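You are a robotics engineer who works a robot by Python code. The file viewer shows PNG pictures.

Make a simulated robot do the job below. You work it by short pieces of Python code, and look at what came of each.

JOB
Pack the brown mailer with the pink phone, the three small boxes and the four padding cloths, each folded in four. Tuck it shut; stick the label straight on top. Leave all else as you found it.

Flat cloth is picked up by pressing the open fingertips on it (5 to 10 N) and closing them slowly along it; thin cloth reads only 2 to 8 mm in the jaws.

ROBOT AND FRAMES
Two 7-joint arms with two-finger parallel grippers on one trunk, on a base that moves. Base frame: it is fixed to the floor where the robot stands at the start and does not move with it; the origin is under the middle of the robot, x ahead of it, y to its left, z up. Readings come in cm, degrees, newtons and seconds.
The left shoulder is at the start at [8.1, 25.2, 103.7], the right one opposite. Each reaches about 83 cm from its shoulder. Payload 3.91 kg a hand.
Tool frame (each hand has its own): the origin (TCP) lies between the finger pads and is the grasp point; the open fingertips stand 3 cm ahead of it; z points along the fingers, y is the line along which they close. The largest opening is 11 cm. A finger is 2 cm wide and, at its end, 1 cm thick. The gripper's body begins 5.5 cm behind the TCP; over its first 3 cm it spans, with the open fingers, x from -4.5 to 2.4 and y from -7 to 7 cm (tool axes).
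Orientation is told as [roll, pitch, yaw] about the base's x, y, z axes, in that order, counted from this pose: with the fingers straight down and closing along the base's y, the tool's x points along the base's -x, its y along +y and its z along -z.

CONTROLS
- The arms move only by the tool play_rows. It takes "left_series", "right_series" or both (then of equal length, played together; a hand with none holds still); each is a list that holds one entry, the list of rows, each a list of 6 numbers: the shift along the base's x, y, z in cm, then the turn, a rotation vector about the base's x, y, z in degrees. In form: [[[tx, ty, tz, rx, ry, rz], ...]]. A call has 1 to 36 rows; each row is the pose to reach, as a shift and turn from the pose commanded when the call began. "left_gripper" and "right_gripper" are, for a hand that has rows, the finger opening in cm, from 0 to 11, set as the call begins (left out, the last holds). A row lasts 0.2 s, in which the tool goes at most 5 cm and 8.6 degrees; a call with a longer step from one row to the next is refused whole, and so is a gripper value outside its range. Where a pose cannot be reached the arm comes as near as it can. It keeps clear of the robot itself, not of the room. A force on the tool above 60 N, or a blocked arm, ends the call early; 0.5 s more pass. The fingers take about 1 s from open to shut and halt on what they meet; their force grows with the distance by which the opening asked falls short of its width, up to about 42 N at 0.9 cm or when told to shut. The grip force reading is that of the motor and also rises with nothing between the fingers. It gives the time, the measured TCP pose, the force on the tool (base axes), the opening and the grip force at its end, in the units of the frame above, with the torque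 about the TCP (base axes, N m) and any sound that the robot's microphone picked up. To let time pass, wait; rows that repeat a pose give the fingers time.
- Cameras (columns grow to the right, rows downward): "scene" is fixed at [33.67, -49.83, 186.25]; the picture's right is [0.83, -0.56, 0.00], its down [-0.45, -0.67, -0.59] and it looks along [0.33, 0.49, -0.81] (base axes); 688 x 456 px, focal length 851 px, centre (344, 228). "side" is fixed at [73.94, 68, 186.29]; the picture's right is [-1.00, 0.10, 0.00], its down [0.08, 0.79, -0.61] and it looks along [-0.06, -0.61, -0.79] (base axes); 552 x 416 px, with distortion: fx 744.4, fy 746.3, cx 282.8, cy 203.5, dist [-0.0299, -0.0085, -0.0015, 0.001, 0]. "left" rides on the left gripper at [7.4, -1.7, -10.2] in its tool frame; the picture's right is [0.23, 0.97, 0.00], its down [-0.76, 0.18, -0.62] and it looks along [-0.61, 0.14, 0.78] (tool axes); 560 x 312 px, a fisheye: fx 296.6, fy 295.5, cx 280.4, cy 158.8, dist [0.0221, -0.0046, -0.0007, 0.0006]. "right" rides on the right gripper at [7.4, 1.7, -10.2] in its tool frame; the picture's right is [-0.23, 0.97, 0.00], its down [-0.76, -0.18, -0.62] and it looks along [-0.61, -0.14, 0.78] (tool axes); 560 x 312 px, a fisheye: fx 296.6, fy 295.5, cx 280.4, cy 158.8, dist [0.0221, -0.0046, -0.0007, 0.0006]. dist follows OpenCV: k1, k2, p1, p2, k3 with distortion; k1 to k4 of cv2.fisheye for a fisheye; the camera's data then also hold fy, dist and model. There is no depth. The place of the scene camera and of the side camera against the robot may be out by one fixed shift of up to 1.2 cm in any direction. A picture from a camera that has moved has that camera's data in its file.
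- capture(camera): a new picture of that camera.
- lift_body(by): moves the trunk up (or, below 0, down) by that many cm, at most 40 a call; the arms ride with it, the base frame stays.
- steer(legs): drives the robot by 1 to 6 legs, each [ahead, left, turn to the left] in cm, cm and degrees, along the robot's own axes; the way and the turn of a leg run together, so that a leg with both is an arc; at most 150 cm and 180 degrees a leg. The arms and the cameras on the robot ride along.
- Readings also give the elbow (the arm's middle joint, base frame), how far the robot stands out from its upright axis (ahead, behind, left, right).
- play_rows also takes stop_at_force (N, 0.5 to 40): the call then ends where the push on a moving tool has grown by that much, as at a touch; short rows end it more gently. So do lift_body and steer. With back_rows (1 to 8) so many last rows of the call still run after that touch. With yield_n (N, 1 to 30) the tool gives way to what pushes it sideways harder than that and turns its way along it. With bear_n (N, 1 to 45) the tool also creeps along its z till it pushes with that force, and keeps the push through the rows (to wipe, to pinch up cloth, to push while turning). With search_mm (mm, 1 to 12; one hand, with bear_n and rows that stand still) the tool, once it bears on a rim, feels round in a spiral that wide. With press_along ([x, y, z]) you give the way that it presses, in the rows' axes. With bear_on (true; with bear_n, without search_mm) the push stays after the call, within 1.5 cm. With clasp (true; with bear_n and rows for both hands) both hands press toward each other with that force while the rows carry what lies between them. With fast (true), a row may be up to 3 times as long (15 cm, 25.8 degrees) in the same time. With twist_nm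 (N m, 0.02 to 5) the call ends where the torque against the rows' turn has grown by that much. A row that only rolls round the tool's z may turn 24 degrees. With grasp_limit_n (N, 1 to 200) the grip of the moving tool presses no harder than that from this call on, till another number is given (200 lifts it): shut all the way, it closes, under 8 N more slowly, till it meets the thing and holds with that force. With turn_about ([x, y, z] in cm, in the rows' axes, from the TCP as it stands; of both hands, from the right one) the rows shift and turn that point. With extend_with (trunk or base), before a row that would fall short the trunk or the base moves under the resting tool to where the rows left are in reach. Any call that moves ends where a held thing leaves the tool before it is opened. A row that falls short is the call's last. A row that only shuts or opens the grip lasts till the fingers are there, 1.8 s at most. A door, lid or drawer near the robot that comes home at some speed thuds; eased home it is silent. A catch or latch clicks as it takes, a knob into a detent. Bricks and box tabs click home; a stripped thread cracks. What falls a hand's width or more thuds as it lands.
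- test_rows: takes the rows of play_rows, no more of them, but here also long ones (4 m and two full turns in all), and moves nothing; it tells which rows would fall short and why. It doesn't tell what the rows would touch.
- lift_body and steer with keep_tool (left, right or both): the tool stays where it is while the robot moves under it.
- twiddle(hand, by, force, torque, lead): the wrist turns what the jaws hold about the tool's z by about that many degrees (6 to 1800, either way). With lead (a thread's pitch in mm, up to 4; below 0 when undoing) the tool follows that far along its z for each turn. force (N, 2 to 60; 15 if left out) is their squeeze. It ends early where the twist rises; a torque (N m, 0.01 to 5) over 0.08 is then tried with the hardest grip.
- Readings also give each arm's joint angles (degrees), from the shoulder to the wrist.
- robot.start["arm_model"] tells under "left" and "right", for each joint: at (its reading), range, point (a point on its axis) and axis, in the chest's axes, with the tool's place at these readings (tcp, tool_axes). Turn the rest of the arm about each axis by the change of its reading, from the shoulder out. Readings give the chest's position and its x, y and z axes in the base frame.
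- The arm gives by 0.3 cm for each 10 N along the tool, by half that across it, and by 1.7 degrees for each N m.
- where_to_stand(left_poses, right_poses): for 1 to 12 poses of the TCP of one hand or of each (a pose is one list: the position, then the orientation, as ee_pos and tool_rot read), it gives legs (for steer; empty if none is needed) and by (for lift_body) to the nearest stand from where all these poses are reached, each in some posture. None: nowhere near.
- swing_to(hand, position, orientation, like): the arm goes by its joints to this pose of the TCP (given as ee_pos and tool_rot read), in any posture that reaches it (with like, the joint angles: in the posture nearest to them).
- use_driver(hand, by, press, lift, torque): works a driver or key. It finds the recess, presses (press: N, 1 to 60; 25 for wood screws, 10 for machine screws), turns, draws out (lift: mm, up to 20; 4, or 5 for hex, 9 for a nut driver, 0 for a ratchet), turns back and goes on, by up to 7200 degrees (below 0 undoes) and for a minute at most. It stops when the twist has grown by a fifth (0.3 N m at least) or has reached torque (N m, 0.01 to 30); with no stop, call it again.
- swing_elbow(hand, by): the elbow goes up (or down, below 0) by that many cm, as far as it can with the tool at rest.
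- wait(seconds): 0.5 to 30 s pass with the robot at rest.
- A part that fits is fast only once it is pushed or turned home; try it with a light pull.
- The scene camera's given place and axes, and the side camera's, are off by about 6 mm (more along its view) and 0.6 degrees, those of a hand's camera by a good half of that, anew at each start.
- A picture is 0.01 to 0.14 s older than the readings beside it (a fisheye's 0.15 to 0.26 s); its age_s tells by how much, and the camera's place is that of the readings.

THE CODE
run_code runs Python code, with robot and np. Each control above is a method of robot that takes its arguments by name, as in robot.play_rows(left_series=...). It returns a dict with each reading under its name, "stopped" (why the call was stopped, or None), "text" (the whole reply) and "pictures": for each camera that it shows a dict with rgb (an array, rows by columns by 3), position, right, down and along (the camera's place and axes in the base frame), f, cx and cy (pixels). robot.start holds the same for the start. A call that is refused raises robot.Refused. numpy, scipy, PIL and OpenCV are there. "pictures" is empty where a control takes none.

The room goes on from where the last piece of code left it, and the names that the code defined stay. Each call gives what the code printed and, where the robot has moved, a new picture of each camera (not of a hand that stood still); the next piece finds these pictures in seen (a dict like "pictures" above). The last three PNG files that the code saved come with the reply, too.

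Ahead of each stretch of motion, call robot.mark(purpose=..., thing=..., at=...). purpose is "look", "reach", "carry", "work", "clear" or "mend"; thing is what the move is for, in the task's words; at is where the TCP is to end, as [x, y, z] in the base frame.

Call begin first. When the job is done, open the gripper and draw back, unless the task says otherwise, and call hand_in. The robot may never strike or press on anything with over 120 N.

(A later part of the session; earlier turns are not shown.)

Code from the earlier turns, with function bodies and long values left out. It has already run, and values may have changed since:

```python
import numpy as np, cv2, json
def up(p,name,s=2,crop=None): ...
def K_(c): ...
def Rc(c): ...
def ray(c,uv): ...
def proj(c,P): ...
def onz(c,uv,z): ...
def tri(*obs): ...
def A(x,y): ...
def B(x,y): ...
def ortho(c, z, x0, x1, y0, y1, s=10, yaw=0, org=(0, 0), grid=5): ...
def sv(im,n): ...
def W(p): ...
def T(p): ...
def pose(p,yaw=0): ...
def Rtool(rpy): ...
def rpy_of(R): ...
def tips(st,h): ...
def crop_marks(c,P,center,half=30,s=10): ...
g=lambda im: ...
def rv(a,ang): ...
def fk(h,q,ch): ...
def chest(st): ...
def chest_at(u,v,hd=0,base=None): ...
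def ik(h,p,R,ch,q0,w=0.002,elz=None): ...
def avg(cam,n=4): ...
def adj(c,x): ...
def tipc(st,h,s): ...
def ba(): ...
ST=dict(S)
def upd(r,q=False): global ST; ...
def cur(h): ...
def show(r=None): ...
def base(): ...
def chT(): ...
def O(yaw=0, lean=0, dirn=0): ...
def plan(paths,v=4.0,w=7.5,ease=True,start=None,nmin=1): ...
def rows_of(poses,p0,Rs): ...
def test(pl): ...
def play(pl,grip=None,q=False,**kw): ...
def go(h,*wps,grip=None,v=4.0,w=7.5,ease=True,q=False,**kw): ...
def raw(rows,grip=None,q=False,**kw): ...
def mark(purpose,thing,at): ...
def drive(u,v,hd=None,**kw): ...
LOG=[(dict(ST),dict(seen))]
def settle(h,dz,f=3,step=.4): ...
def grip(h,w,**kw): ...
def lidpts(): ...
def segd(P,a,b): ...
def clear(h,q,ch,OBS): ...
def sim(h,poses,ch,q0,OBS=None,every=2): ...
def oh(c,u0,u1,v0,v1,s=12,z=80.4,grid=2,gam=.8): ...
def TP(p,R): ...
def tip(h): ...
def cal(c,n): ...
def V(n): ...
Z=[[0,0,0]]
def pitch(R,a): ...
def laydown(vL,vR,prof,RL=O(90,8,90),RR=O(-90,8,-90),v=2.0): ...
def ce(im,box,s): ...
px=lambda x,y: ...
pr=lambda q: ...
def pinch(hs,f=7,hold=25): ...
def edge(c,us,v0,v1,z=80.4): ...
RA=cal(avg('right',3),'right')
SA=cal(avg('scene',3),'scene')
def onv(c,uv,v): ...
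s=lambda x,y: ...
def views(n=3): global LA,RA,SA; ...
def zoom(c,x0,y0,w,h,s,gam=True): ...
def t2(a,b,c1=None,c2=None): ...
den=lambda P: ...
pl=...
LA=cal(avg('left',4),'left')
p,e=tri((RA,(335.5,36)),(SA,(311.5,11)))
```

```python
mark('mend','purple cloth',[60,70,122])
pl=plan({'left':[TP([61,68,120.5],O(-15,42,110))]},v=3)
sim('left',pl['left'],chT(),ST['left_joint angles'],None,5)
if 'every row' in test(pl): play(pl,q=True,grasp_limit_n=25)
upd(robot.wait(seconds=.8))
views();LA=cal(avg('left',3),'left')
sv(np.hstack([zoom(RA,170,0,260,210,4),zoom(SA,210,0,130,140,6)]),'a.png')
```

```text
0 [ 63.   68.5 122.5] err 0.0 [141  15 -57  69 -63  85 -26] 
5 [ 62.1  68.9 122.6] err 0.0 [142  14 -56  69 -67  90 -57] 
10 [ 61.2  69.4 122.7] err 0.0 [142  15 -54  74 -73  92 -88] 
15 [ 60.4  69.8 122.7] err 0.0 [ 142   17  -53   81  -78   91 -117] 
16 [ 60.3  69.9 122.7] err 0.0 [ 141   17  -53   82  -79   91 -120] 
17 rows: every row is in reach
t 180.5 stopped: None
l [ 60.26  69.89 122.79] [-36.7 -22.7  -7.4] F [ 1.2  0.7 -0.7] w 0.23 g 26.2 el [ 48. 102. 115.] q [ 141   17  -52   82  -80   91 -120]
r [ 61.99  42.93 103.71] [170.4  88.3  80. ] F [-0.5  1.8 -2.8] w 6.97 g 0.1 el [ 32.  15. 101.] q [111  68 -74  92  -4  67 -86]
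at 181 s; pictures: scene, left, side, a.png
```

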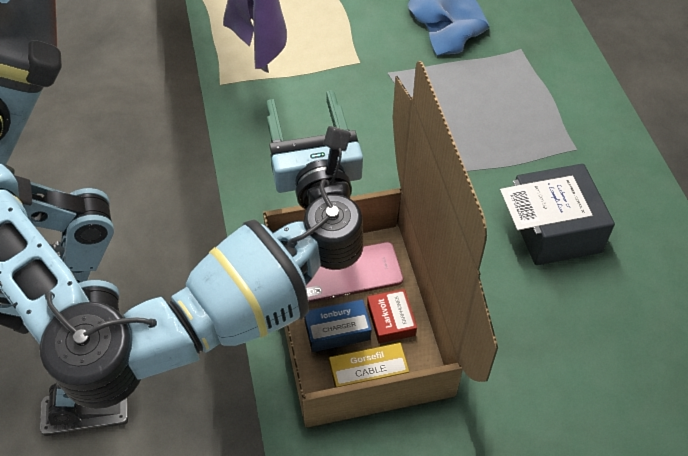

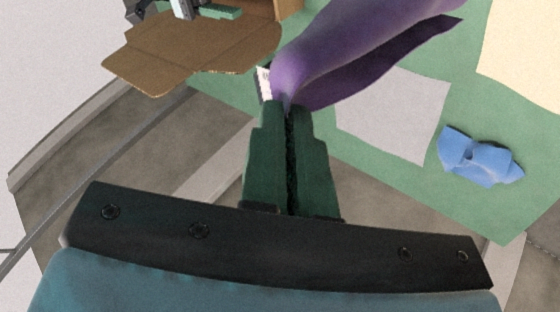

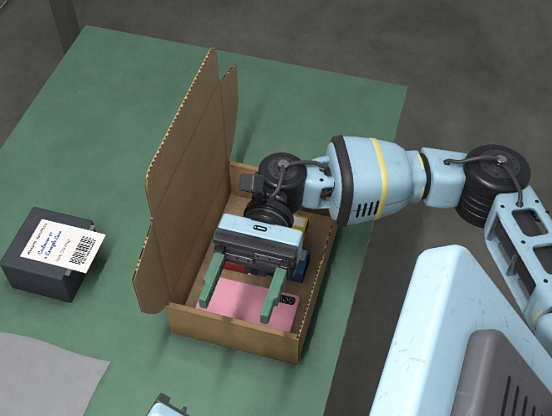

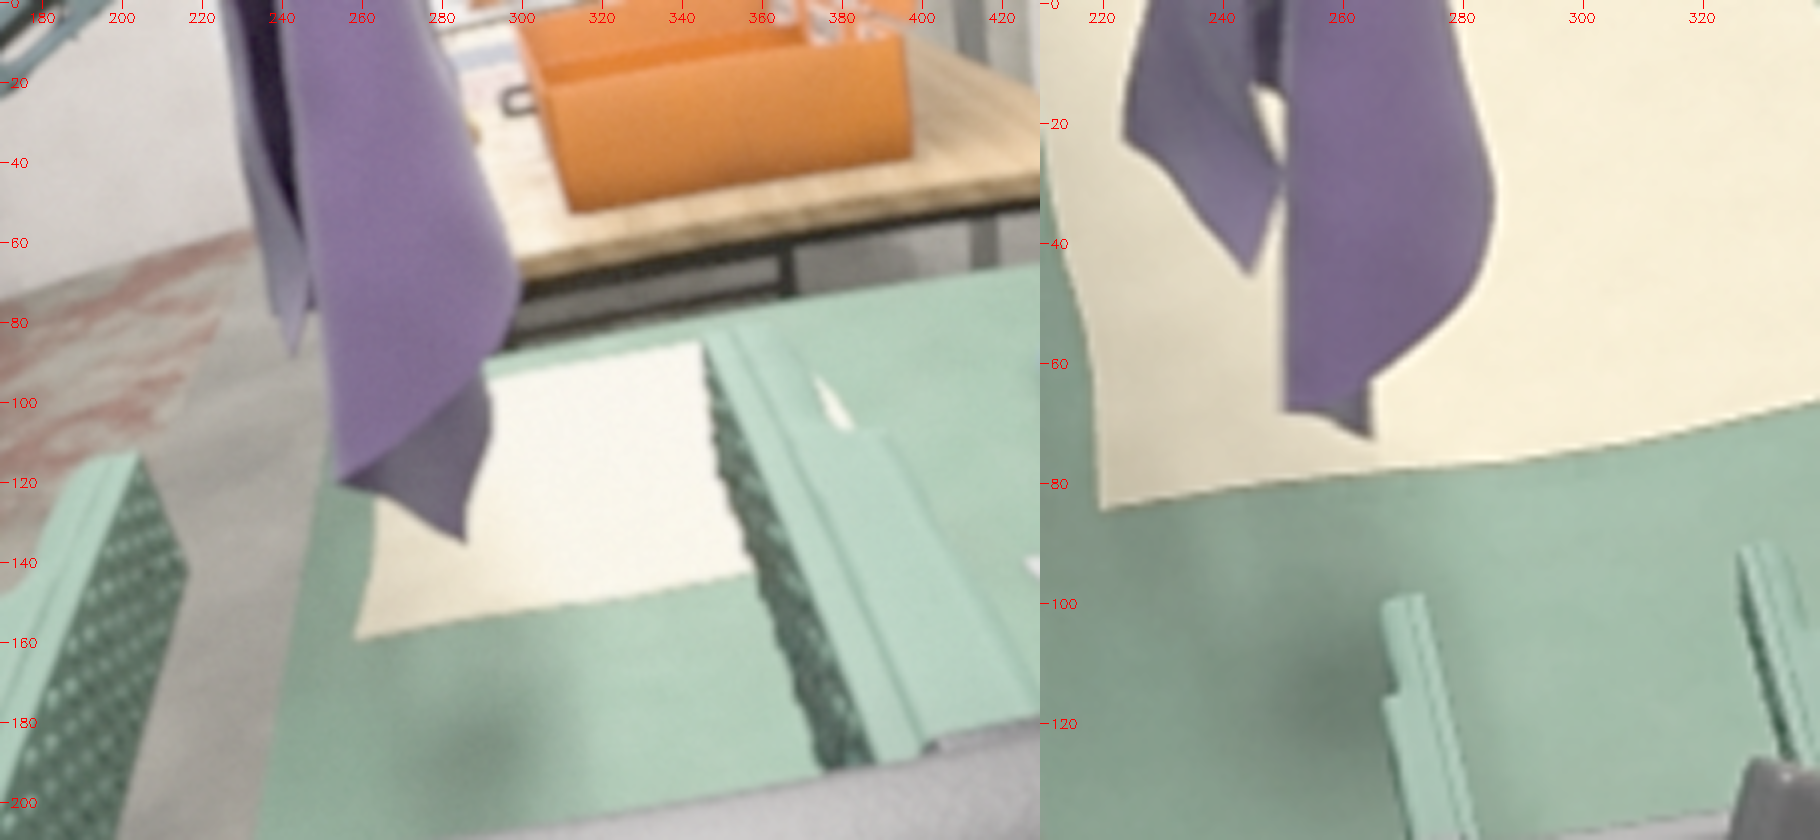

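```python
LOG.append((dict(ST),dict(seen)))
for nm,a,b in (('side',(242.5,89),(244.5,45.5)),('D',(286,135),(265,73)),('fold',(254,120),(250,68)),('side2',(237,78),(223.5,22)),('s3',(246,66),(250,29))):
    p,e=tri((RA,a),(SA,b));print(nm,T(p),round(e,2),proj(LA,p),np.linalg.norm(T(p)-tip('left')))
for z in(94,97,100,103): q=onz(LA,(462,18),z);print(T(q),proj(SA,q),proj(RA,q))
sv(zoom(LA,250,0,240,130,5),'a.png')
```

```text
side [56.92 64.77 98.04] 0.41 [396.11 -49.07] 23.11156147007785
D [60.08 68.78 88.03] 0.36 [451.86 -28.93] 32.56080808945653
fold [57.31 63.81 94.2 ] 0.41 [400.14 -51.84] 26.95304961458612
side2 [54.78 72.57 96.71] 0.24 [478.7  -53.55] 25.070597813618203
s3 [ 58.03  65.45 100.49] 0.45 [393.15 -33.42] 20.450234199279134
[63.75 71.92 94.  ] [280.04  30.73] [303.58  82.31]
[62.6  72.27 97.  ] [271.38  15.68] [291.28  63.78]
[ 61.44  72.63 100.  ] [262.42   0.09] [278.39  44.78]
[ 60.29  72.98 103.  ] [253.12 -16.07] [265.02  25.54]
at 181 s; pictures: a.png
```

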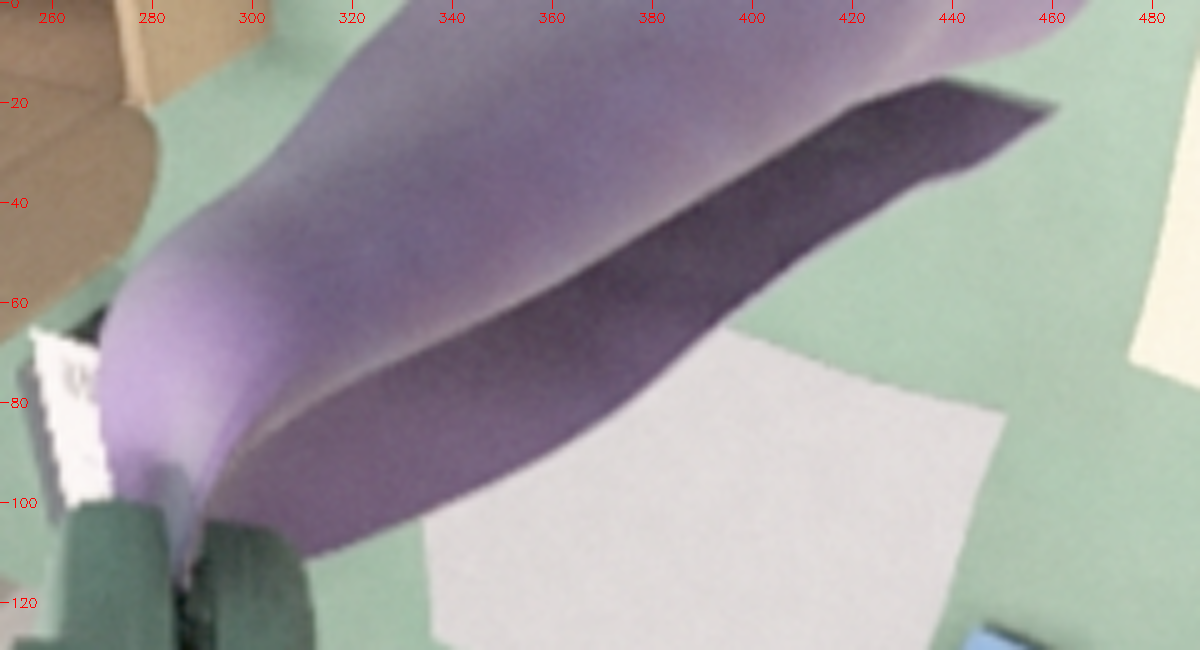

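```python
Rg=O(-105,85,-105)
mark('mend','purple cloth',[55.6,64.5,99.3])
pl=plan({'right':[TP([54.5,56,100.5],O(-102,87,-102)),TP([54.9,62.1,99],Rg)]},v=3)
if 'every row' in test(pl): play(pl,{'right':4},q=True)
views()
sv(np.hstack([zoom(RA,200,20,160,140,6),zoom(SA,210,0,100,105,8)]),'a.png')
```

```text
9 rows: every row is in reach
at 183 s; pictures: scene, right, side, a.png
```

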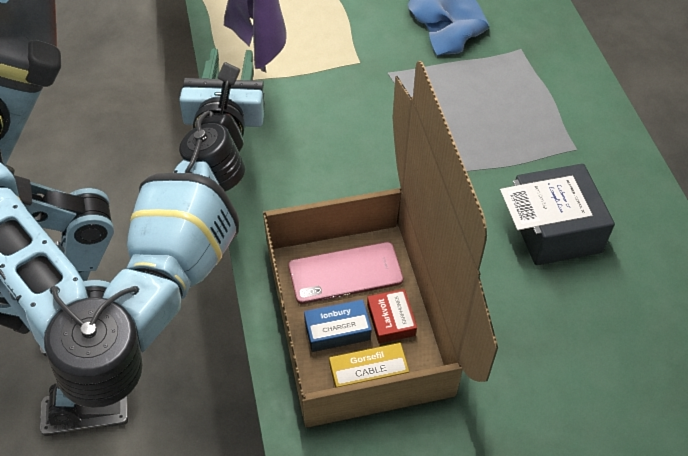

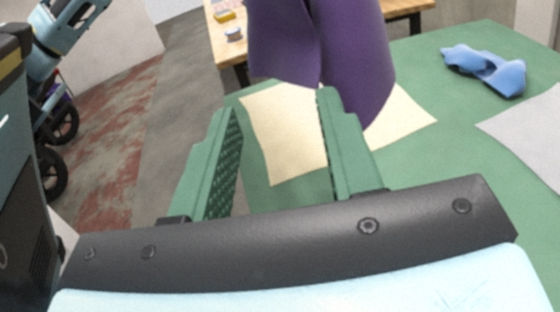

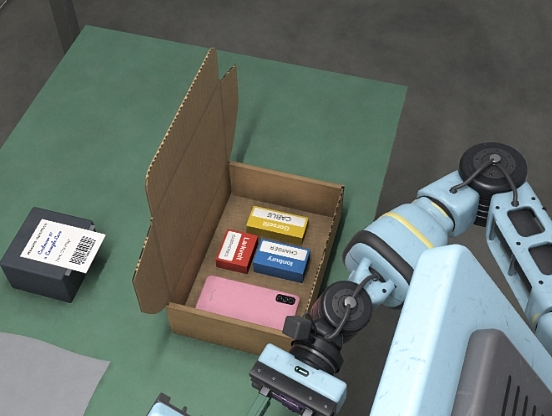

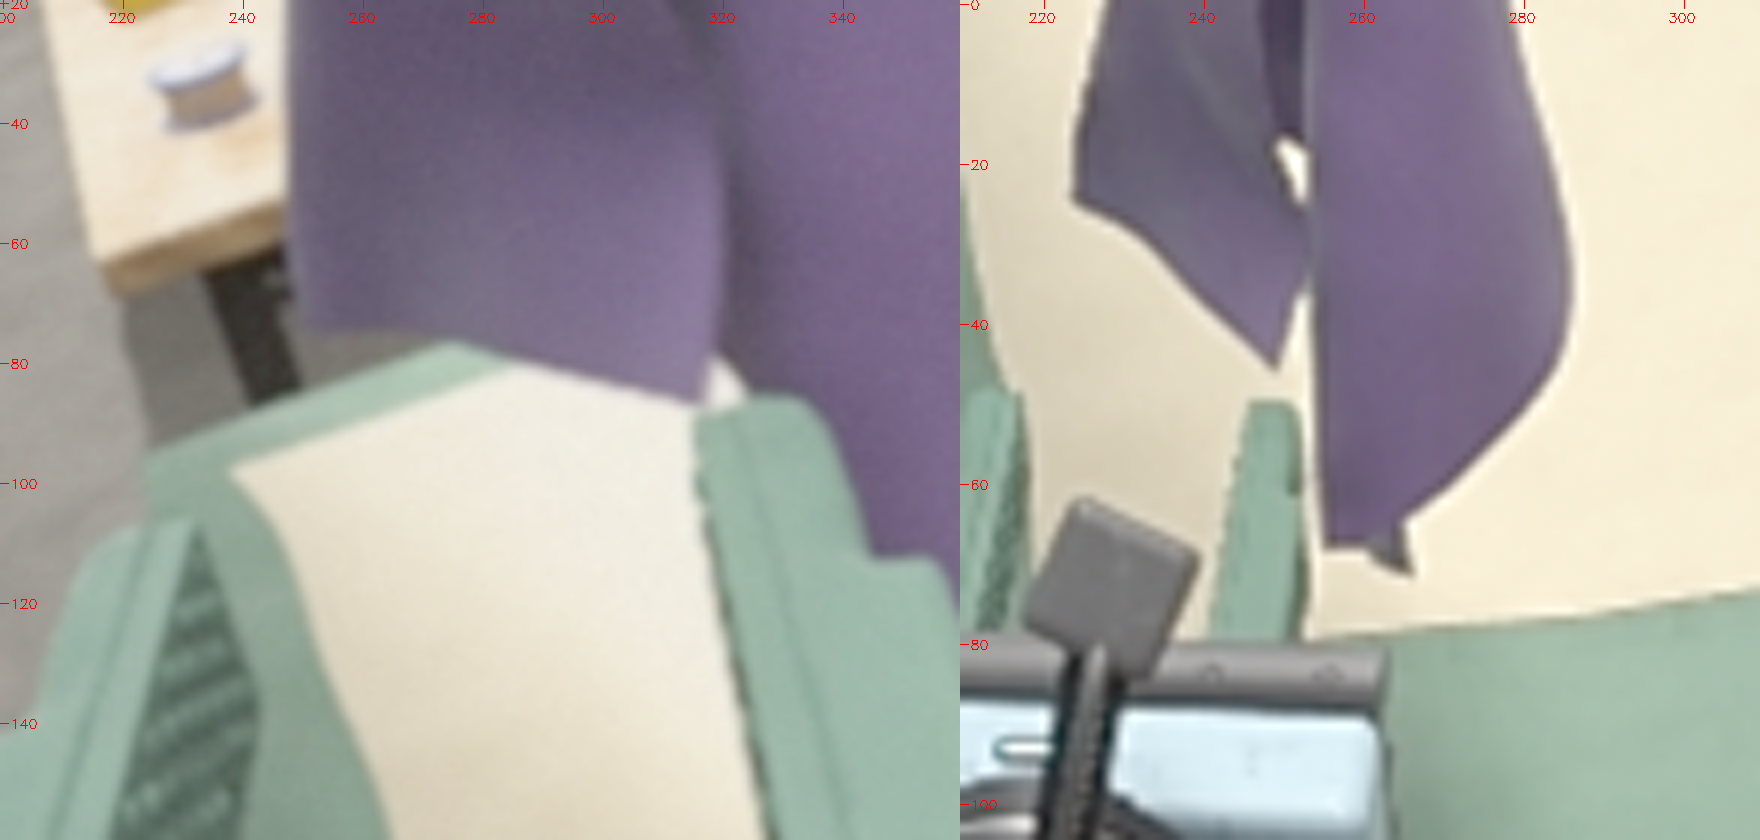

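```python
LOG.append((dict(ST),dict(seen)))
p0,R0_=cur('right')
def tt(a,b): 
    p,e=tri((RA,a),(SA,b));return T(p),e
for nm,a,b in (('B',(316.5,87),(249,45.7)),('finger',(315.5,88.5),(245.5,49.5)),('edge',(320.5,55),(253.3,30)),('low',(275,76),(233,29))):
    p,e=tt(a,b);print(nm,p,round(e,2),'tool',(p-p0)@R0_)
print(R0_)
```

```text
B [58.04 65.33 97.59] 0.11 tool [-1.09  2.28  7.01]
finger [57.29 63.14 98.89] 0.13 tool [0.01 2.11 4.6 ]
edge [59.2  67.17 98.85] 0.21 tool [0.34 2.93 8.97]
low [56.42 71.22 96.27] 0.2 tool [-1.99 -0.78 12.39]
[[ 0.02  0.97  0.25]
 [ 0.08 -0.25  0.96]
 [ 1.   -0.   -0.08]]
at 183 s; pictures: none, as the robot has not moved
```

```python
tl=lambda x,y,z:(p0+R0_@np.array([x,y,z]),R0_)
go('right',tl(.2,.5,1.8),tl(.4,1.0,4.9),v=1.5,q=True)
views()
sv(np.hstack([zoom(RA,200,20,160,140,6),zoom(SA,210,0,100,105,8)]),'a.png')
```

```text
at 186 s; pictures: scene, right, side, a.png
```

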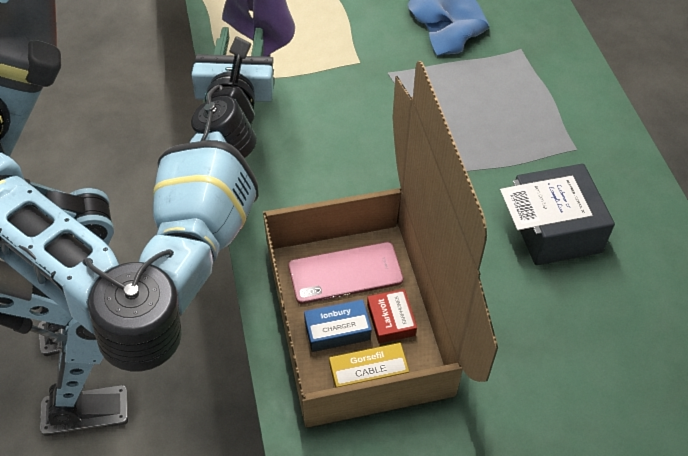

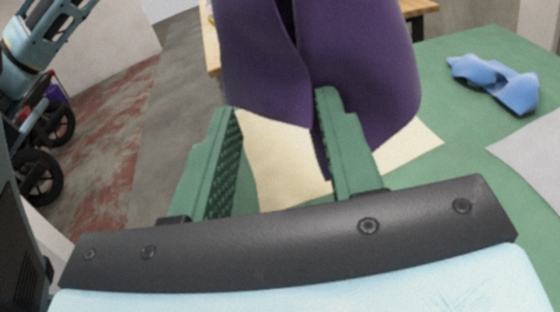

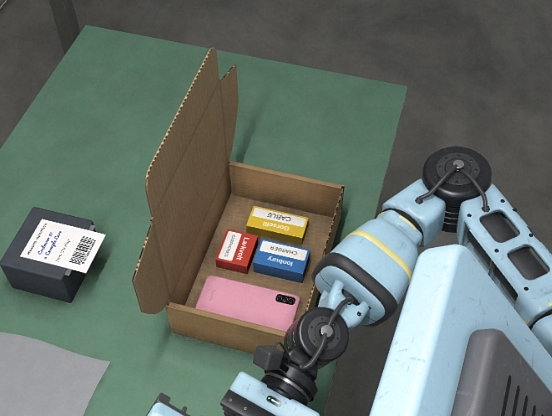

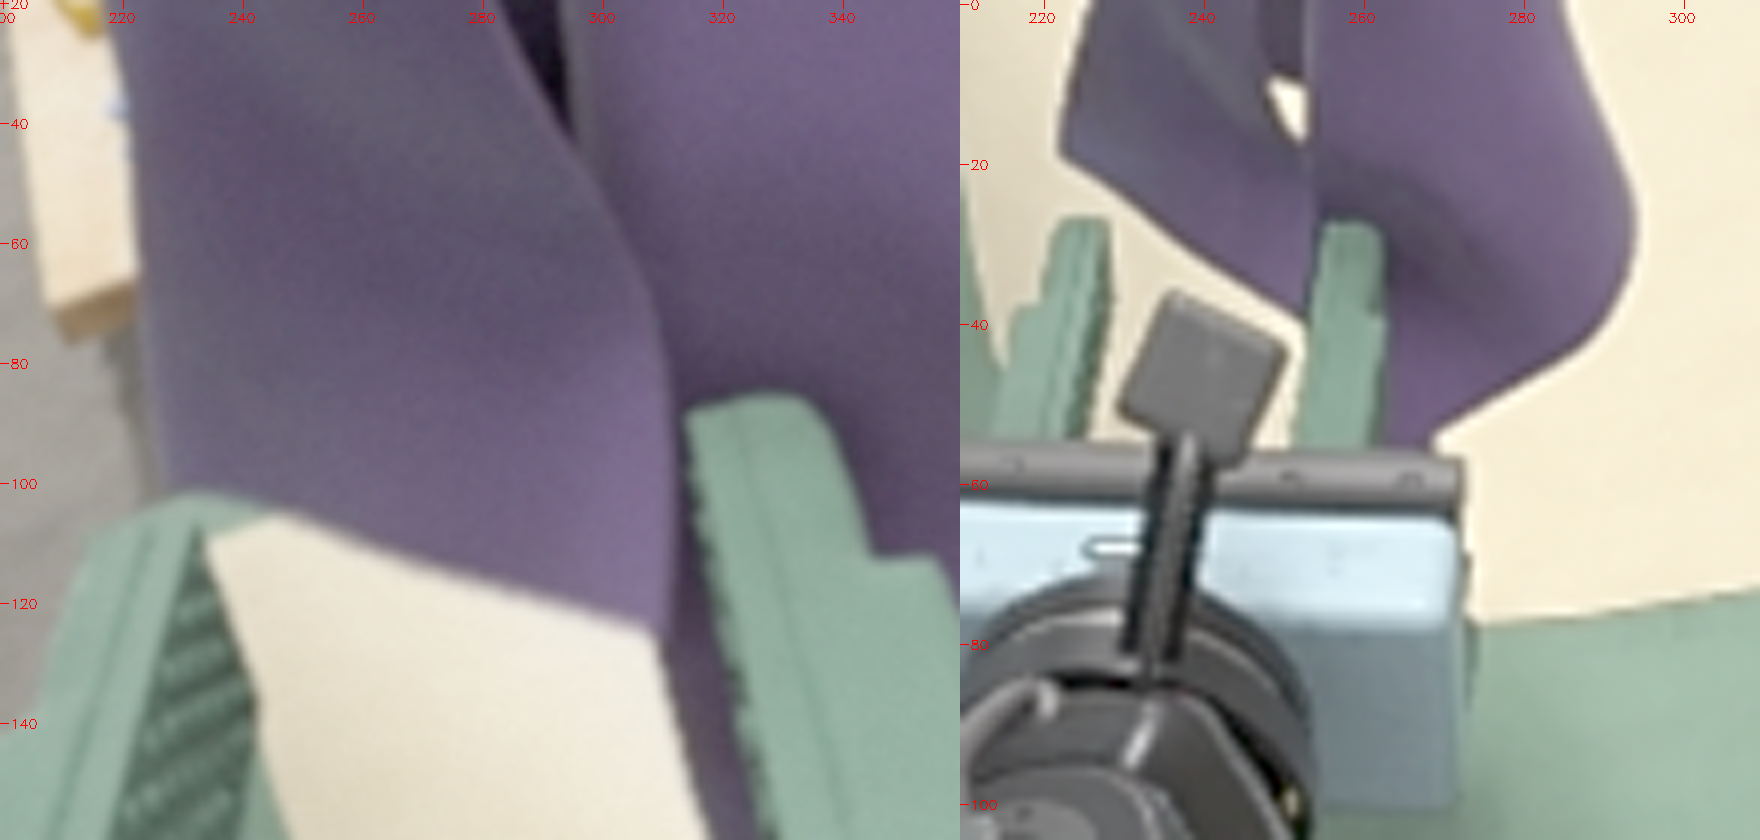

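```python
mark('mend','purple cloth',[58,46,104])
go('right',tl(0,0,-2),([59,46,104],O(-92,92,-92)),grip=5,v=3,q=True)
r=upd(robot.lift_body(by=12,keep_tool='both'));print(chT(),ST['trunk travel left (down, up)'],ST['stands out'])
print(fk('left',ST['left_joint angles'],chT())[0][1])
```

```text
t 190.8 stopped: None
l [ 60.29  69.87 122.7 ] [-36.7 -22.7  -7.4] F [ 1.1  0.4 -0.7] w 0.23 g 26.0 el [ 47. 106. 120.] q [ 121   24  -59   95  -84   80 -120]
r [ 59.    46.01 103.91] [177.6  88.1  85.6] F [-0.3  1.9 -2.9] w 4.97 g 0.0 el [ 31.  15. 110.] q [  94   67  -83   95    0   60 -104]
(array([ 13.74,  69.87, 116.17]), array([[ 0.9 , -0.  ,  0.43],
       [ 0.  ,  1.  ,  0.  ],
       [-0.43,  0.  ,  0.9 ]])) [-41.8, 9.6] [55.0, 28.0, 44.0, 61.0]
[ 15.52  95.07 115.32]
at 191 s; pictures: scene, right, side
```

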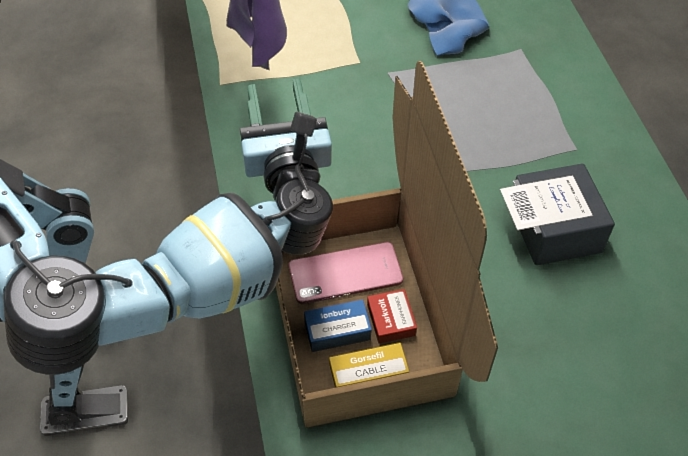

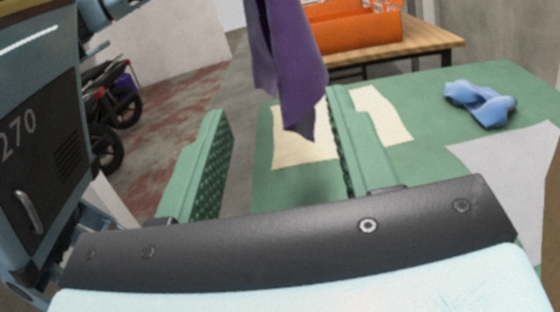

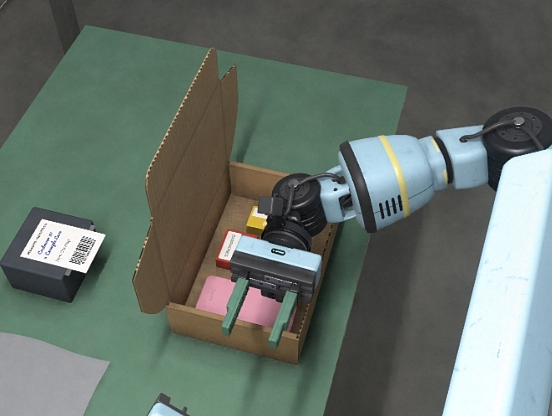

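```python
mark('mend','purple cloth',[60,69,123])
pl=plan({'left':[TP([60,68,119.5],O(35,10,110))]},v=3)
sim('left',pl['left'],chT(),ST['left_joint angles'],None,5)
if 'every row' in test(pl): play(pl,q=True)
upd(robot.wait(seconds=1))
views();LA=cal(avg('left',3),'left')
sv(np.hstack([zoom(RA,190,0,200,210,4),zoom(SA,200,0,130,140,6)]),'a.png')
```

```text
0 [ 60.3  69.8 122.7] err 0.0 [ 122   23  -60   95  -85   81 -117] 
5 [ 60.   69.  122.5] err 0.0 [131  14 -67  83 -82  96 -90] 
9 [ 59.8  68.5 122.5] err 0.0 [135   7 -71  71 -77 105 -75] 
10 rows: every row is in reach
t 194.5 stopped: None
l [ 59.81  68.54 122.53] [-9.8  2.4 34.5] F [-0.   0.3 -0.3] w 0.23 g 26.0 el [ 46.  97. 128.] q [136   8 -74  72 -75 103 -76]
r [ 58.98  46.01 104.01] [176.1  88.1  84. ] F [-0.4  2.  -2.9] w 4.97 g 0.1 el [ 31.  15. 110.] q [  93   67  -83   94    0   61 -105]
at 195 s; pictures: scene, left, side, a.png
```

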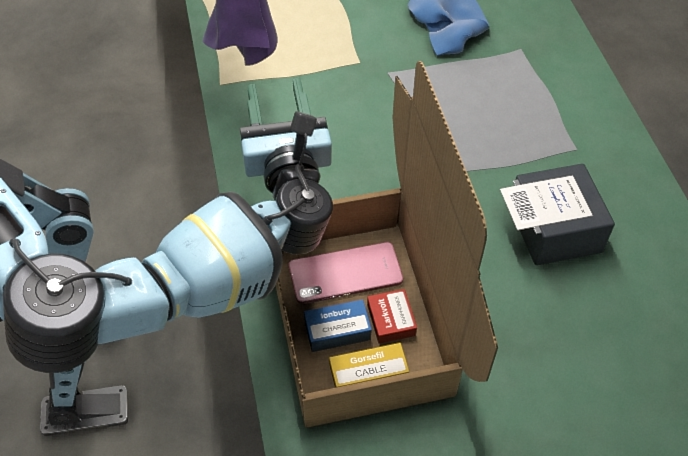

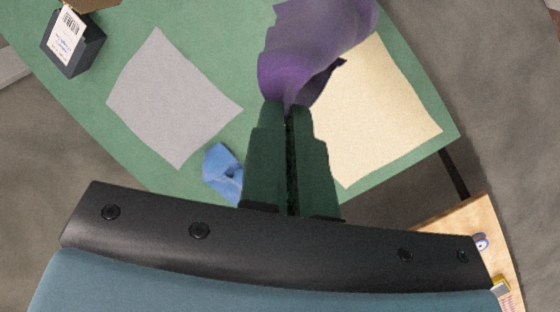

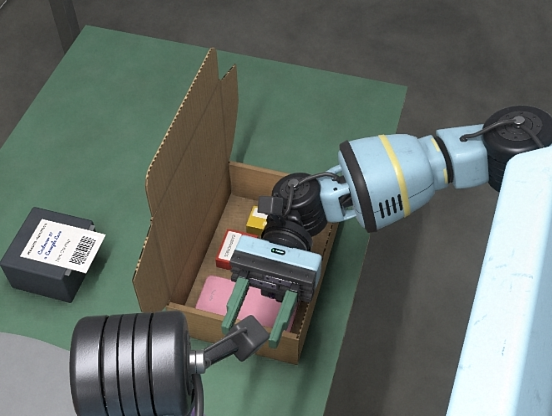

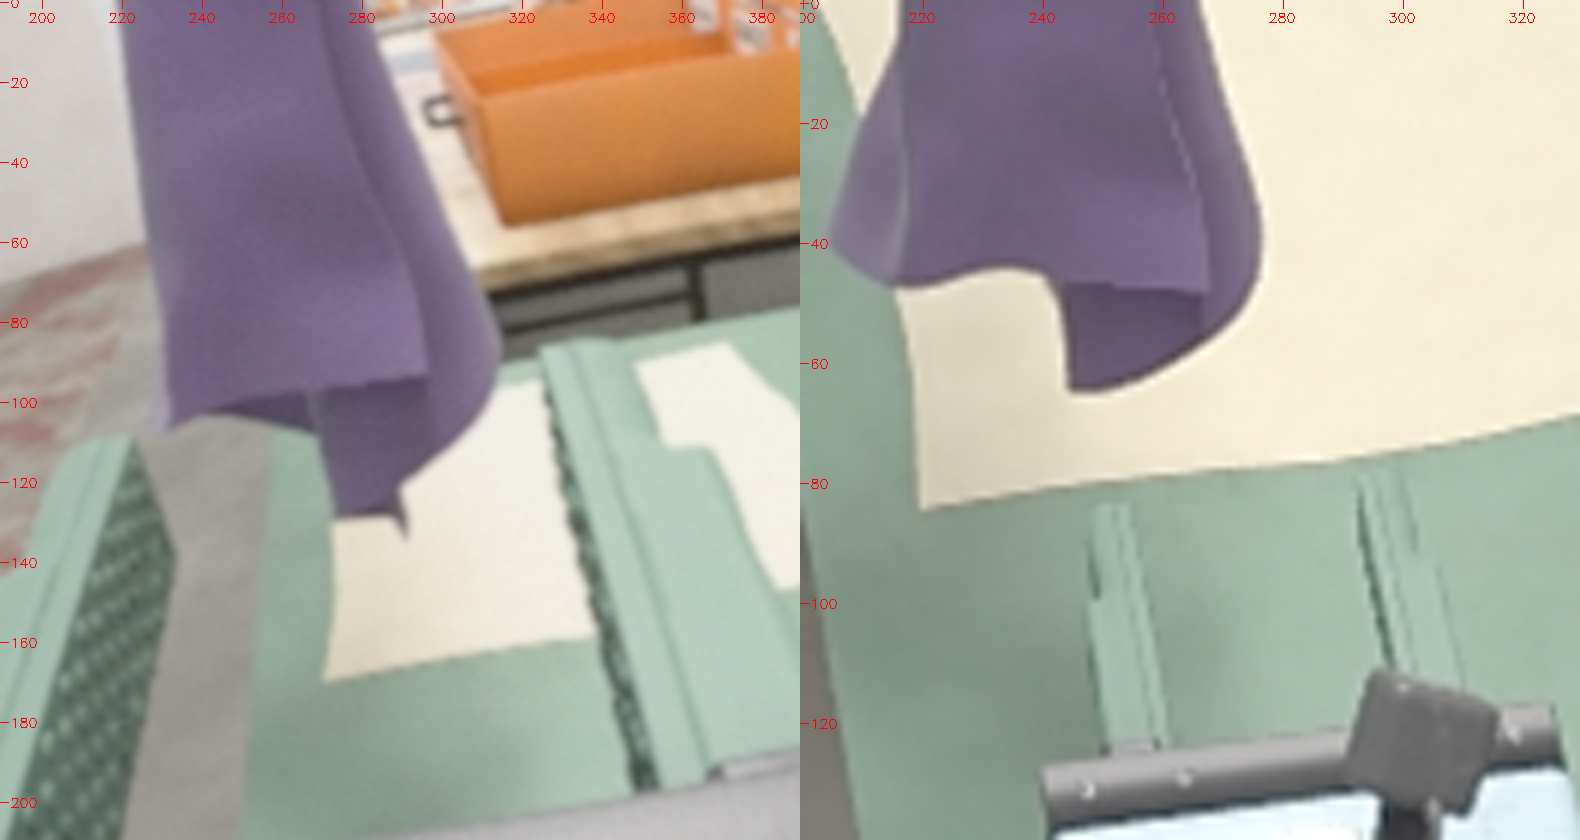

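```python
LOG.append((dict(ST),dict(seen)))
for nm,a,b in (('B',(296.5,93),(268,48.5)),('fold',(231,107),(216,47)),('lobe',(314.5,88),(276.5,40)),('lobelow',(273,129),(244.5,64.5))):
    p,e=tri((RA,a),(SA,b));print(nm,T(p),round(e,2),proj(LA,p),np.linalg.norm(T(p)-tip('left')))
for z in(97,99,101): q=onz(LA,(346,62),z);print(T(q))
sv(zoom(LA,240,0,160,130,6),'a.png')
```

```text
B [60.43 63.35 98.3 ] 0.18 [282.62  14.61] 21.79591941086438
fold [52.78 66.46 97.16] 0.31 [352.18  -6.46] 23.607124667112952
lobe [62.38 66.5  96.98] 0.01 [289.73  43.05] 22.77698258080076
lobelow [56.8  66.04 93.21] 0.23 [323.85   9.21] 26.63181076724592
[58.53 72.6  97.  ]
[58.28 72.16 99.  ]
[ 58.03  71.72 101.  ]
at 195 s; pictures: a.png
```

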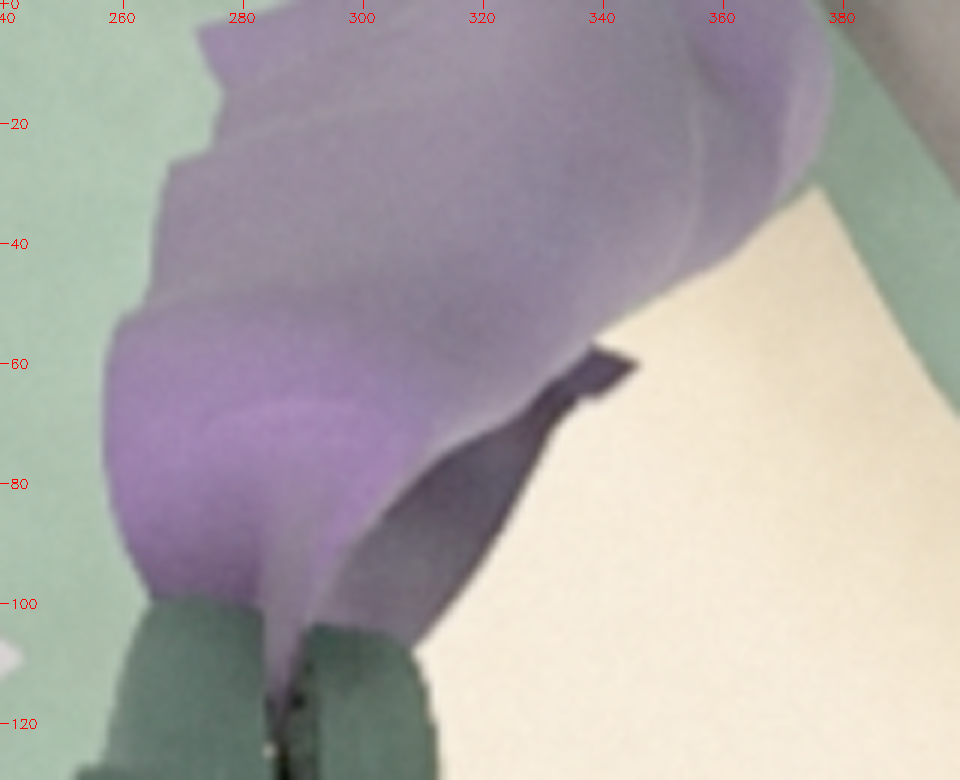

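```python
pl=plan({'left':[TP([59,68,119.5],O(-15,6,60))]},v=3,w=6)
sim('left',pl['left'],chT(),ST['left_joint angles'],None,5)
if 'every row' in test(pl): play(pl,q=True)
upd(robot.wait(seconds=1.2))
views();LA=cal(avg('left',3),'left')
sv(np.hstack([zoom(RA,190,0,140,160,5),zoom(SA,180,0,100,100,8)]),'a.png')
```

```text
0 [ 59.8  68.5 122.5] err 0.0 [136   8 -74  71 -75 104 -78] 
5 [ 59.4  68.4 122.5] err 0.0 [ 135    5  -72   67  -74  108 -107] 
9 [ 59.2  68.3 122.5] err 0.0 [ 134    3  -72   65  -74  112 -126] 
10 rows: every row is in reach
t 199.9 stopped: None
l [ 59.17  68.23 122.47] [ -5.6   1.8 -14.6] F [ 0.1  0.4 -0.4] w 0.23 g 27.0 el [ 45.  95. 131.] q [ 141    4  -84   64  -64  105 -129]
r [ 58.98  46.01 104.01] [176.2  88.1  84.2] F [-0.3  1.9 -2.8] w 4.97 g 0.0 el [ 31.  15. 110.] q [  94   67  -83   95    0   61 -105]
at 200 s; pictures: scene, left, side, a.png
```

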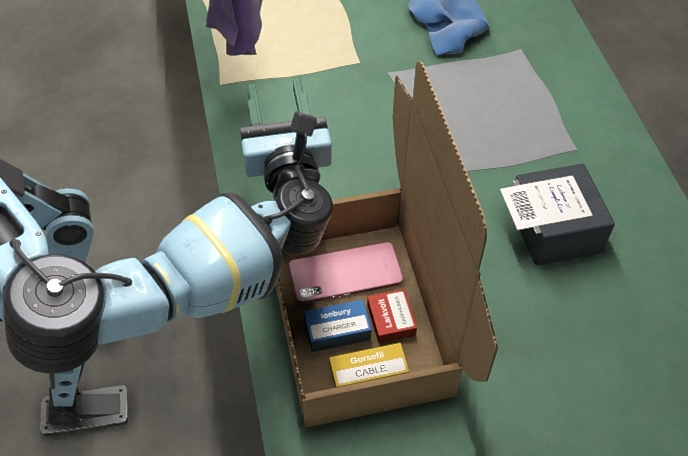

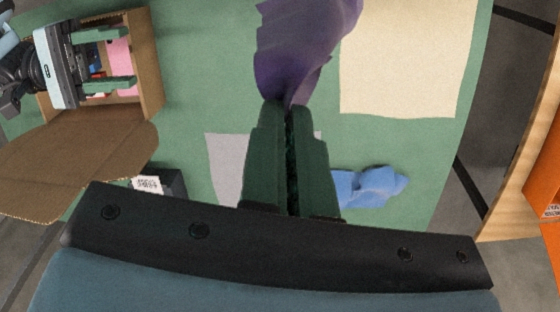

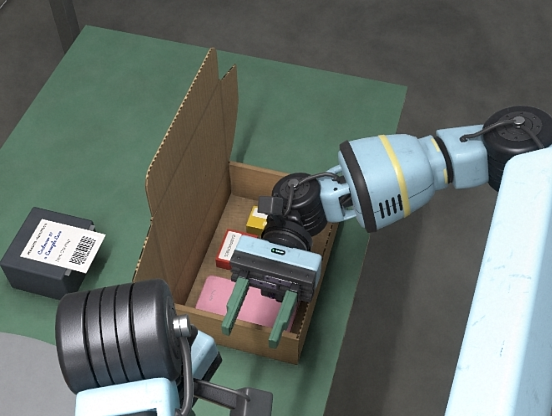

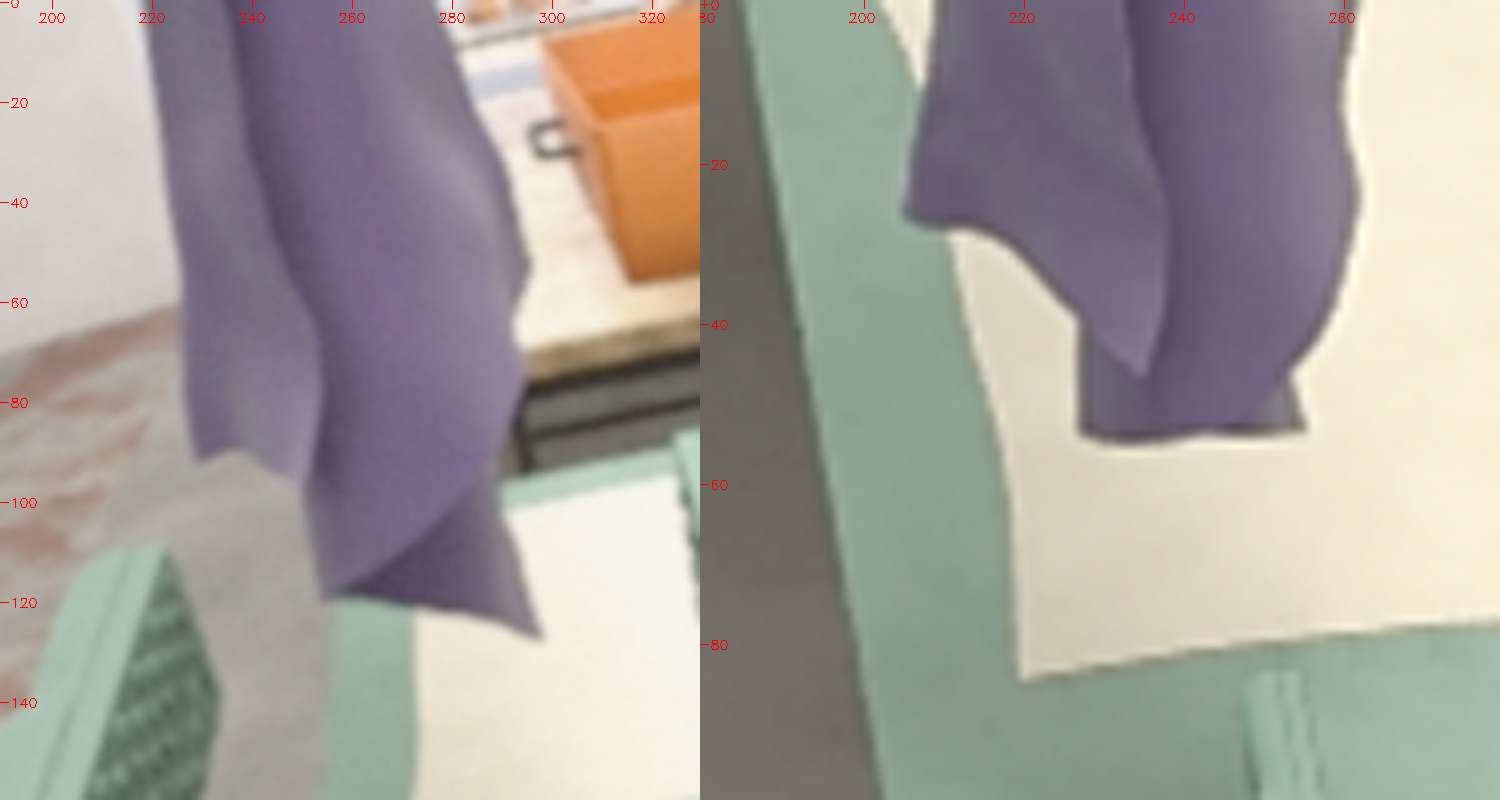

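```python
LOG.append((dict(ST),dict(seen)))
p0,R0_=cur('right')
for nm,a,b in (('B',(249.5,96),(235,46.5)),('finger',(324.5,86),(292.5,78.5)),('edge',(254,72),(238,29)),('back',(229,92),(205.5,26.5))):
    p,e=tt(a,b);print(nm,p,round(e,2),'tool',(p-p0)@R0_)
print(tri((RA,(249.5,96)),(LA,(256,4))),T(tri((RA,(249.5,96)),(LA,(256,4)))[0]))
Bp=T(tri((RA,(249.5,96)),(LA,(256,4)))[0])
Rg=O(-92,85,-92)
go('right',TP(Bp+[-.6,-3,1.2],Rg),grip=3.6,v=3,q=True)
views();sv(np.hstack([zoom(RA,200,20,160,140,6),zoom(SA,190,0,100,105,8)]),'a.png')
```

```text
B [55.58 64.14 98.86] 0.22 tool [-5.74 -4.05 17.81]
finger [ 61.97  50.04 104.33] 0.16 tool [0.18 2.85 4.13]
edge [ 56.49  65.79 100.74] 0.18 tool [-3.91 -3.19 19.56]
back [51.83 71.81 96.93] 0.29 tool [-7.9  -8.07 25.29]
(array([74.32, 39.02, 99.06]), np.float64(0.34450393874854474)) [55.18 63.25 99.06]
at 202 s; pictures: scene, right, side, a.png
```

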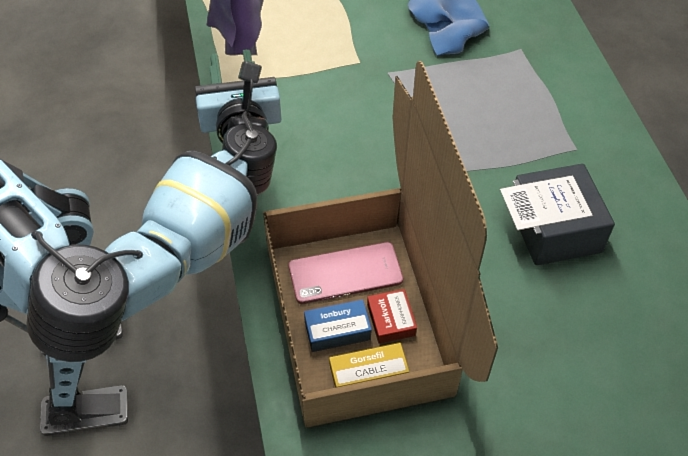

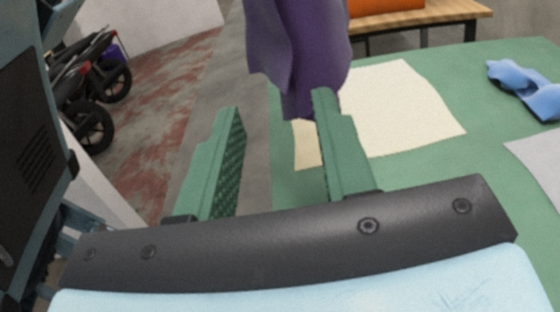

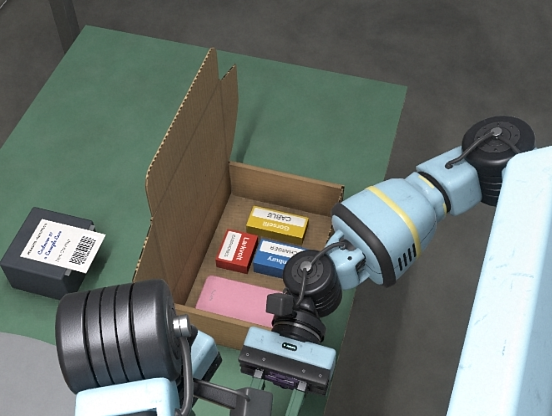

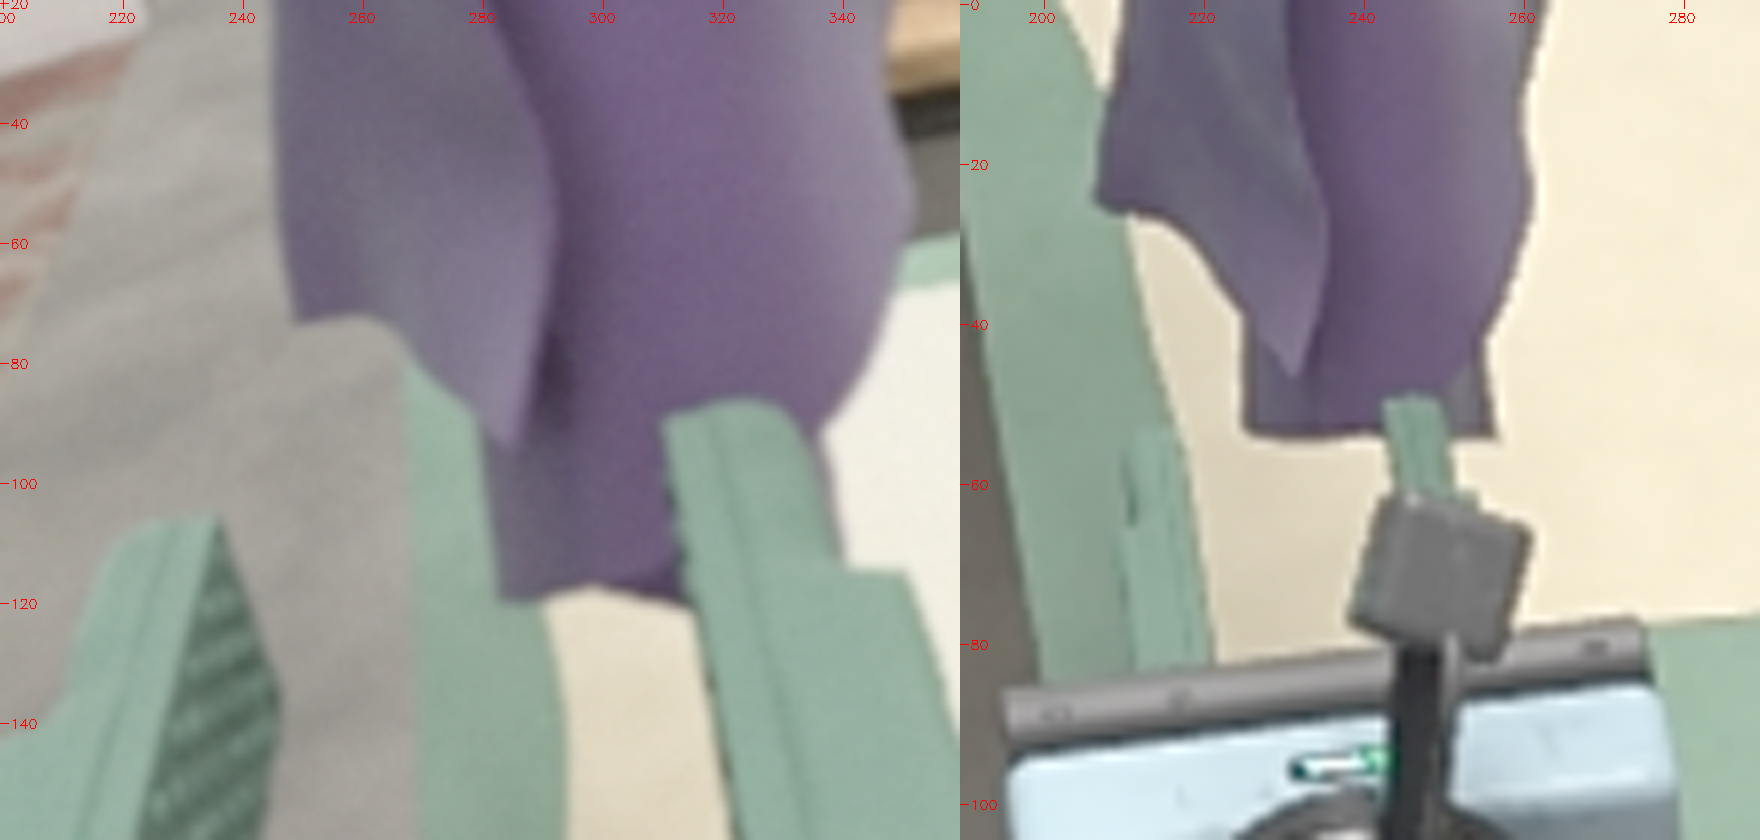

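```python
LOG.append((dict(ST),dict(seen)))
p0,R0_=cur('right')
b=(tt((285,94.5),(231.7,46.7))[0]-tt((310,89),(242.5,49.5))[0])@R0_+[.9,1.8,3];print('B in tool',b)
e_=(tt((292.5,56),(235.8,28))[0]-tt((310,89),(242.5,49.5))[0])@R0_+[.9,1.8,3];print('edge in tool',e_)
go('right',tl(b[0]+.6,b[1]-.2,b[2]-3+2.5),v=1.5,grip=3,q=True)
views(2);i1=zoom(RA,200,20,160,140,5)
grip('right',0,grasp_limit_n=25);raw({'right':Z},q=True)
views(2);sv(np.hstack([i1,zoom(RA,200,20,160,140,5)]),'a.png');show()
```

```text
B in tool [-0.15  0.21  5.28]
edge in tool [1.57 1.23 7.57]
grip 0.18 25.8
l [ 59.17  68.23 122.47] [ -5.6   1.8 -14.6] F [ 0.1  0.4 -0.5] w 0.23 g 26.3 el [ 45.  95. 131.] q [ 141    4  -84   64  -64  105 -129]
r [ 54.64  62.02 100.5 ] [  0.5  84.9 -91.6] F [-0.1  1.6 -2.5] w 0.18 g 25.8 el [ 36.  19. 108.] q [  93   55  -87  112  -11   30 -100]
at 206 s; pictures: scene, right, side, a.png
```

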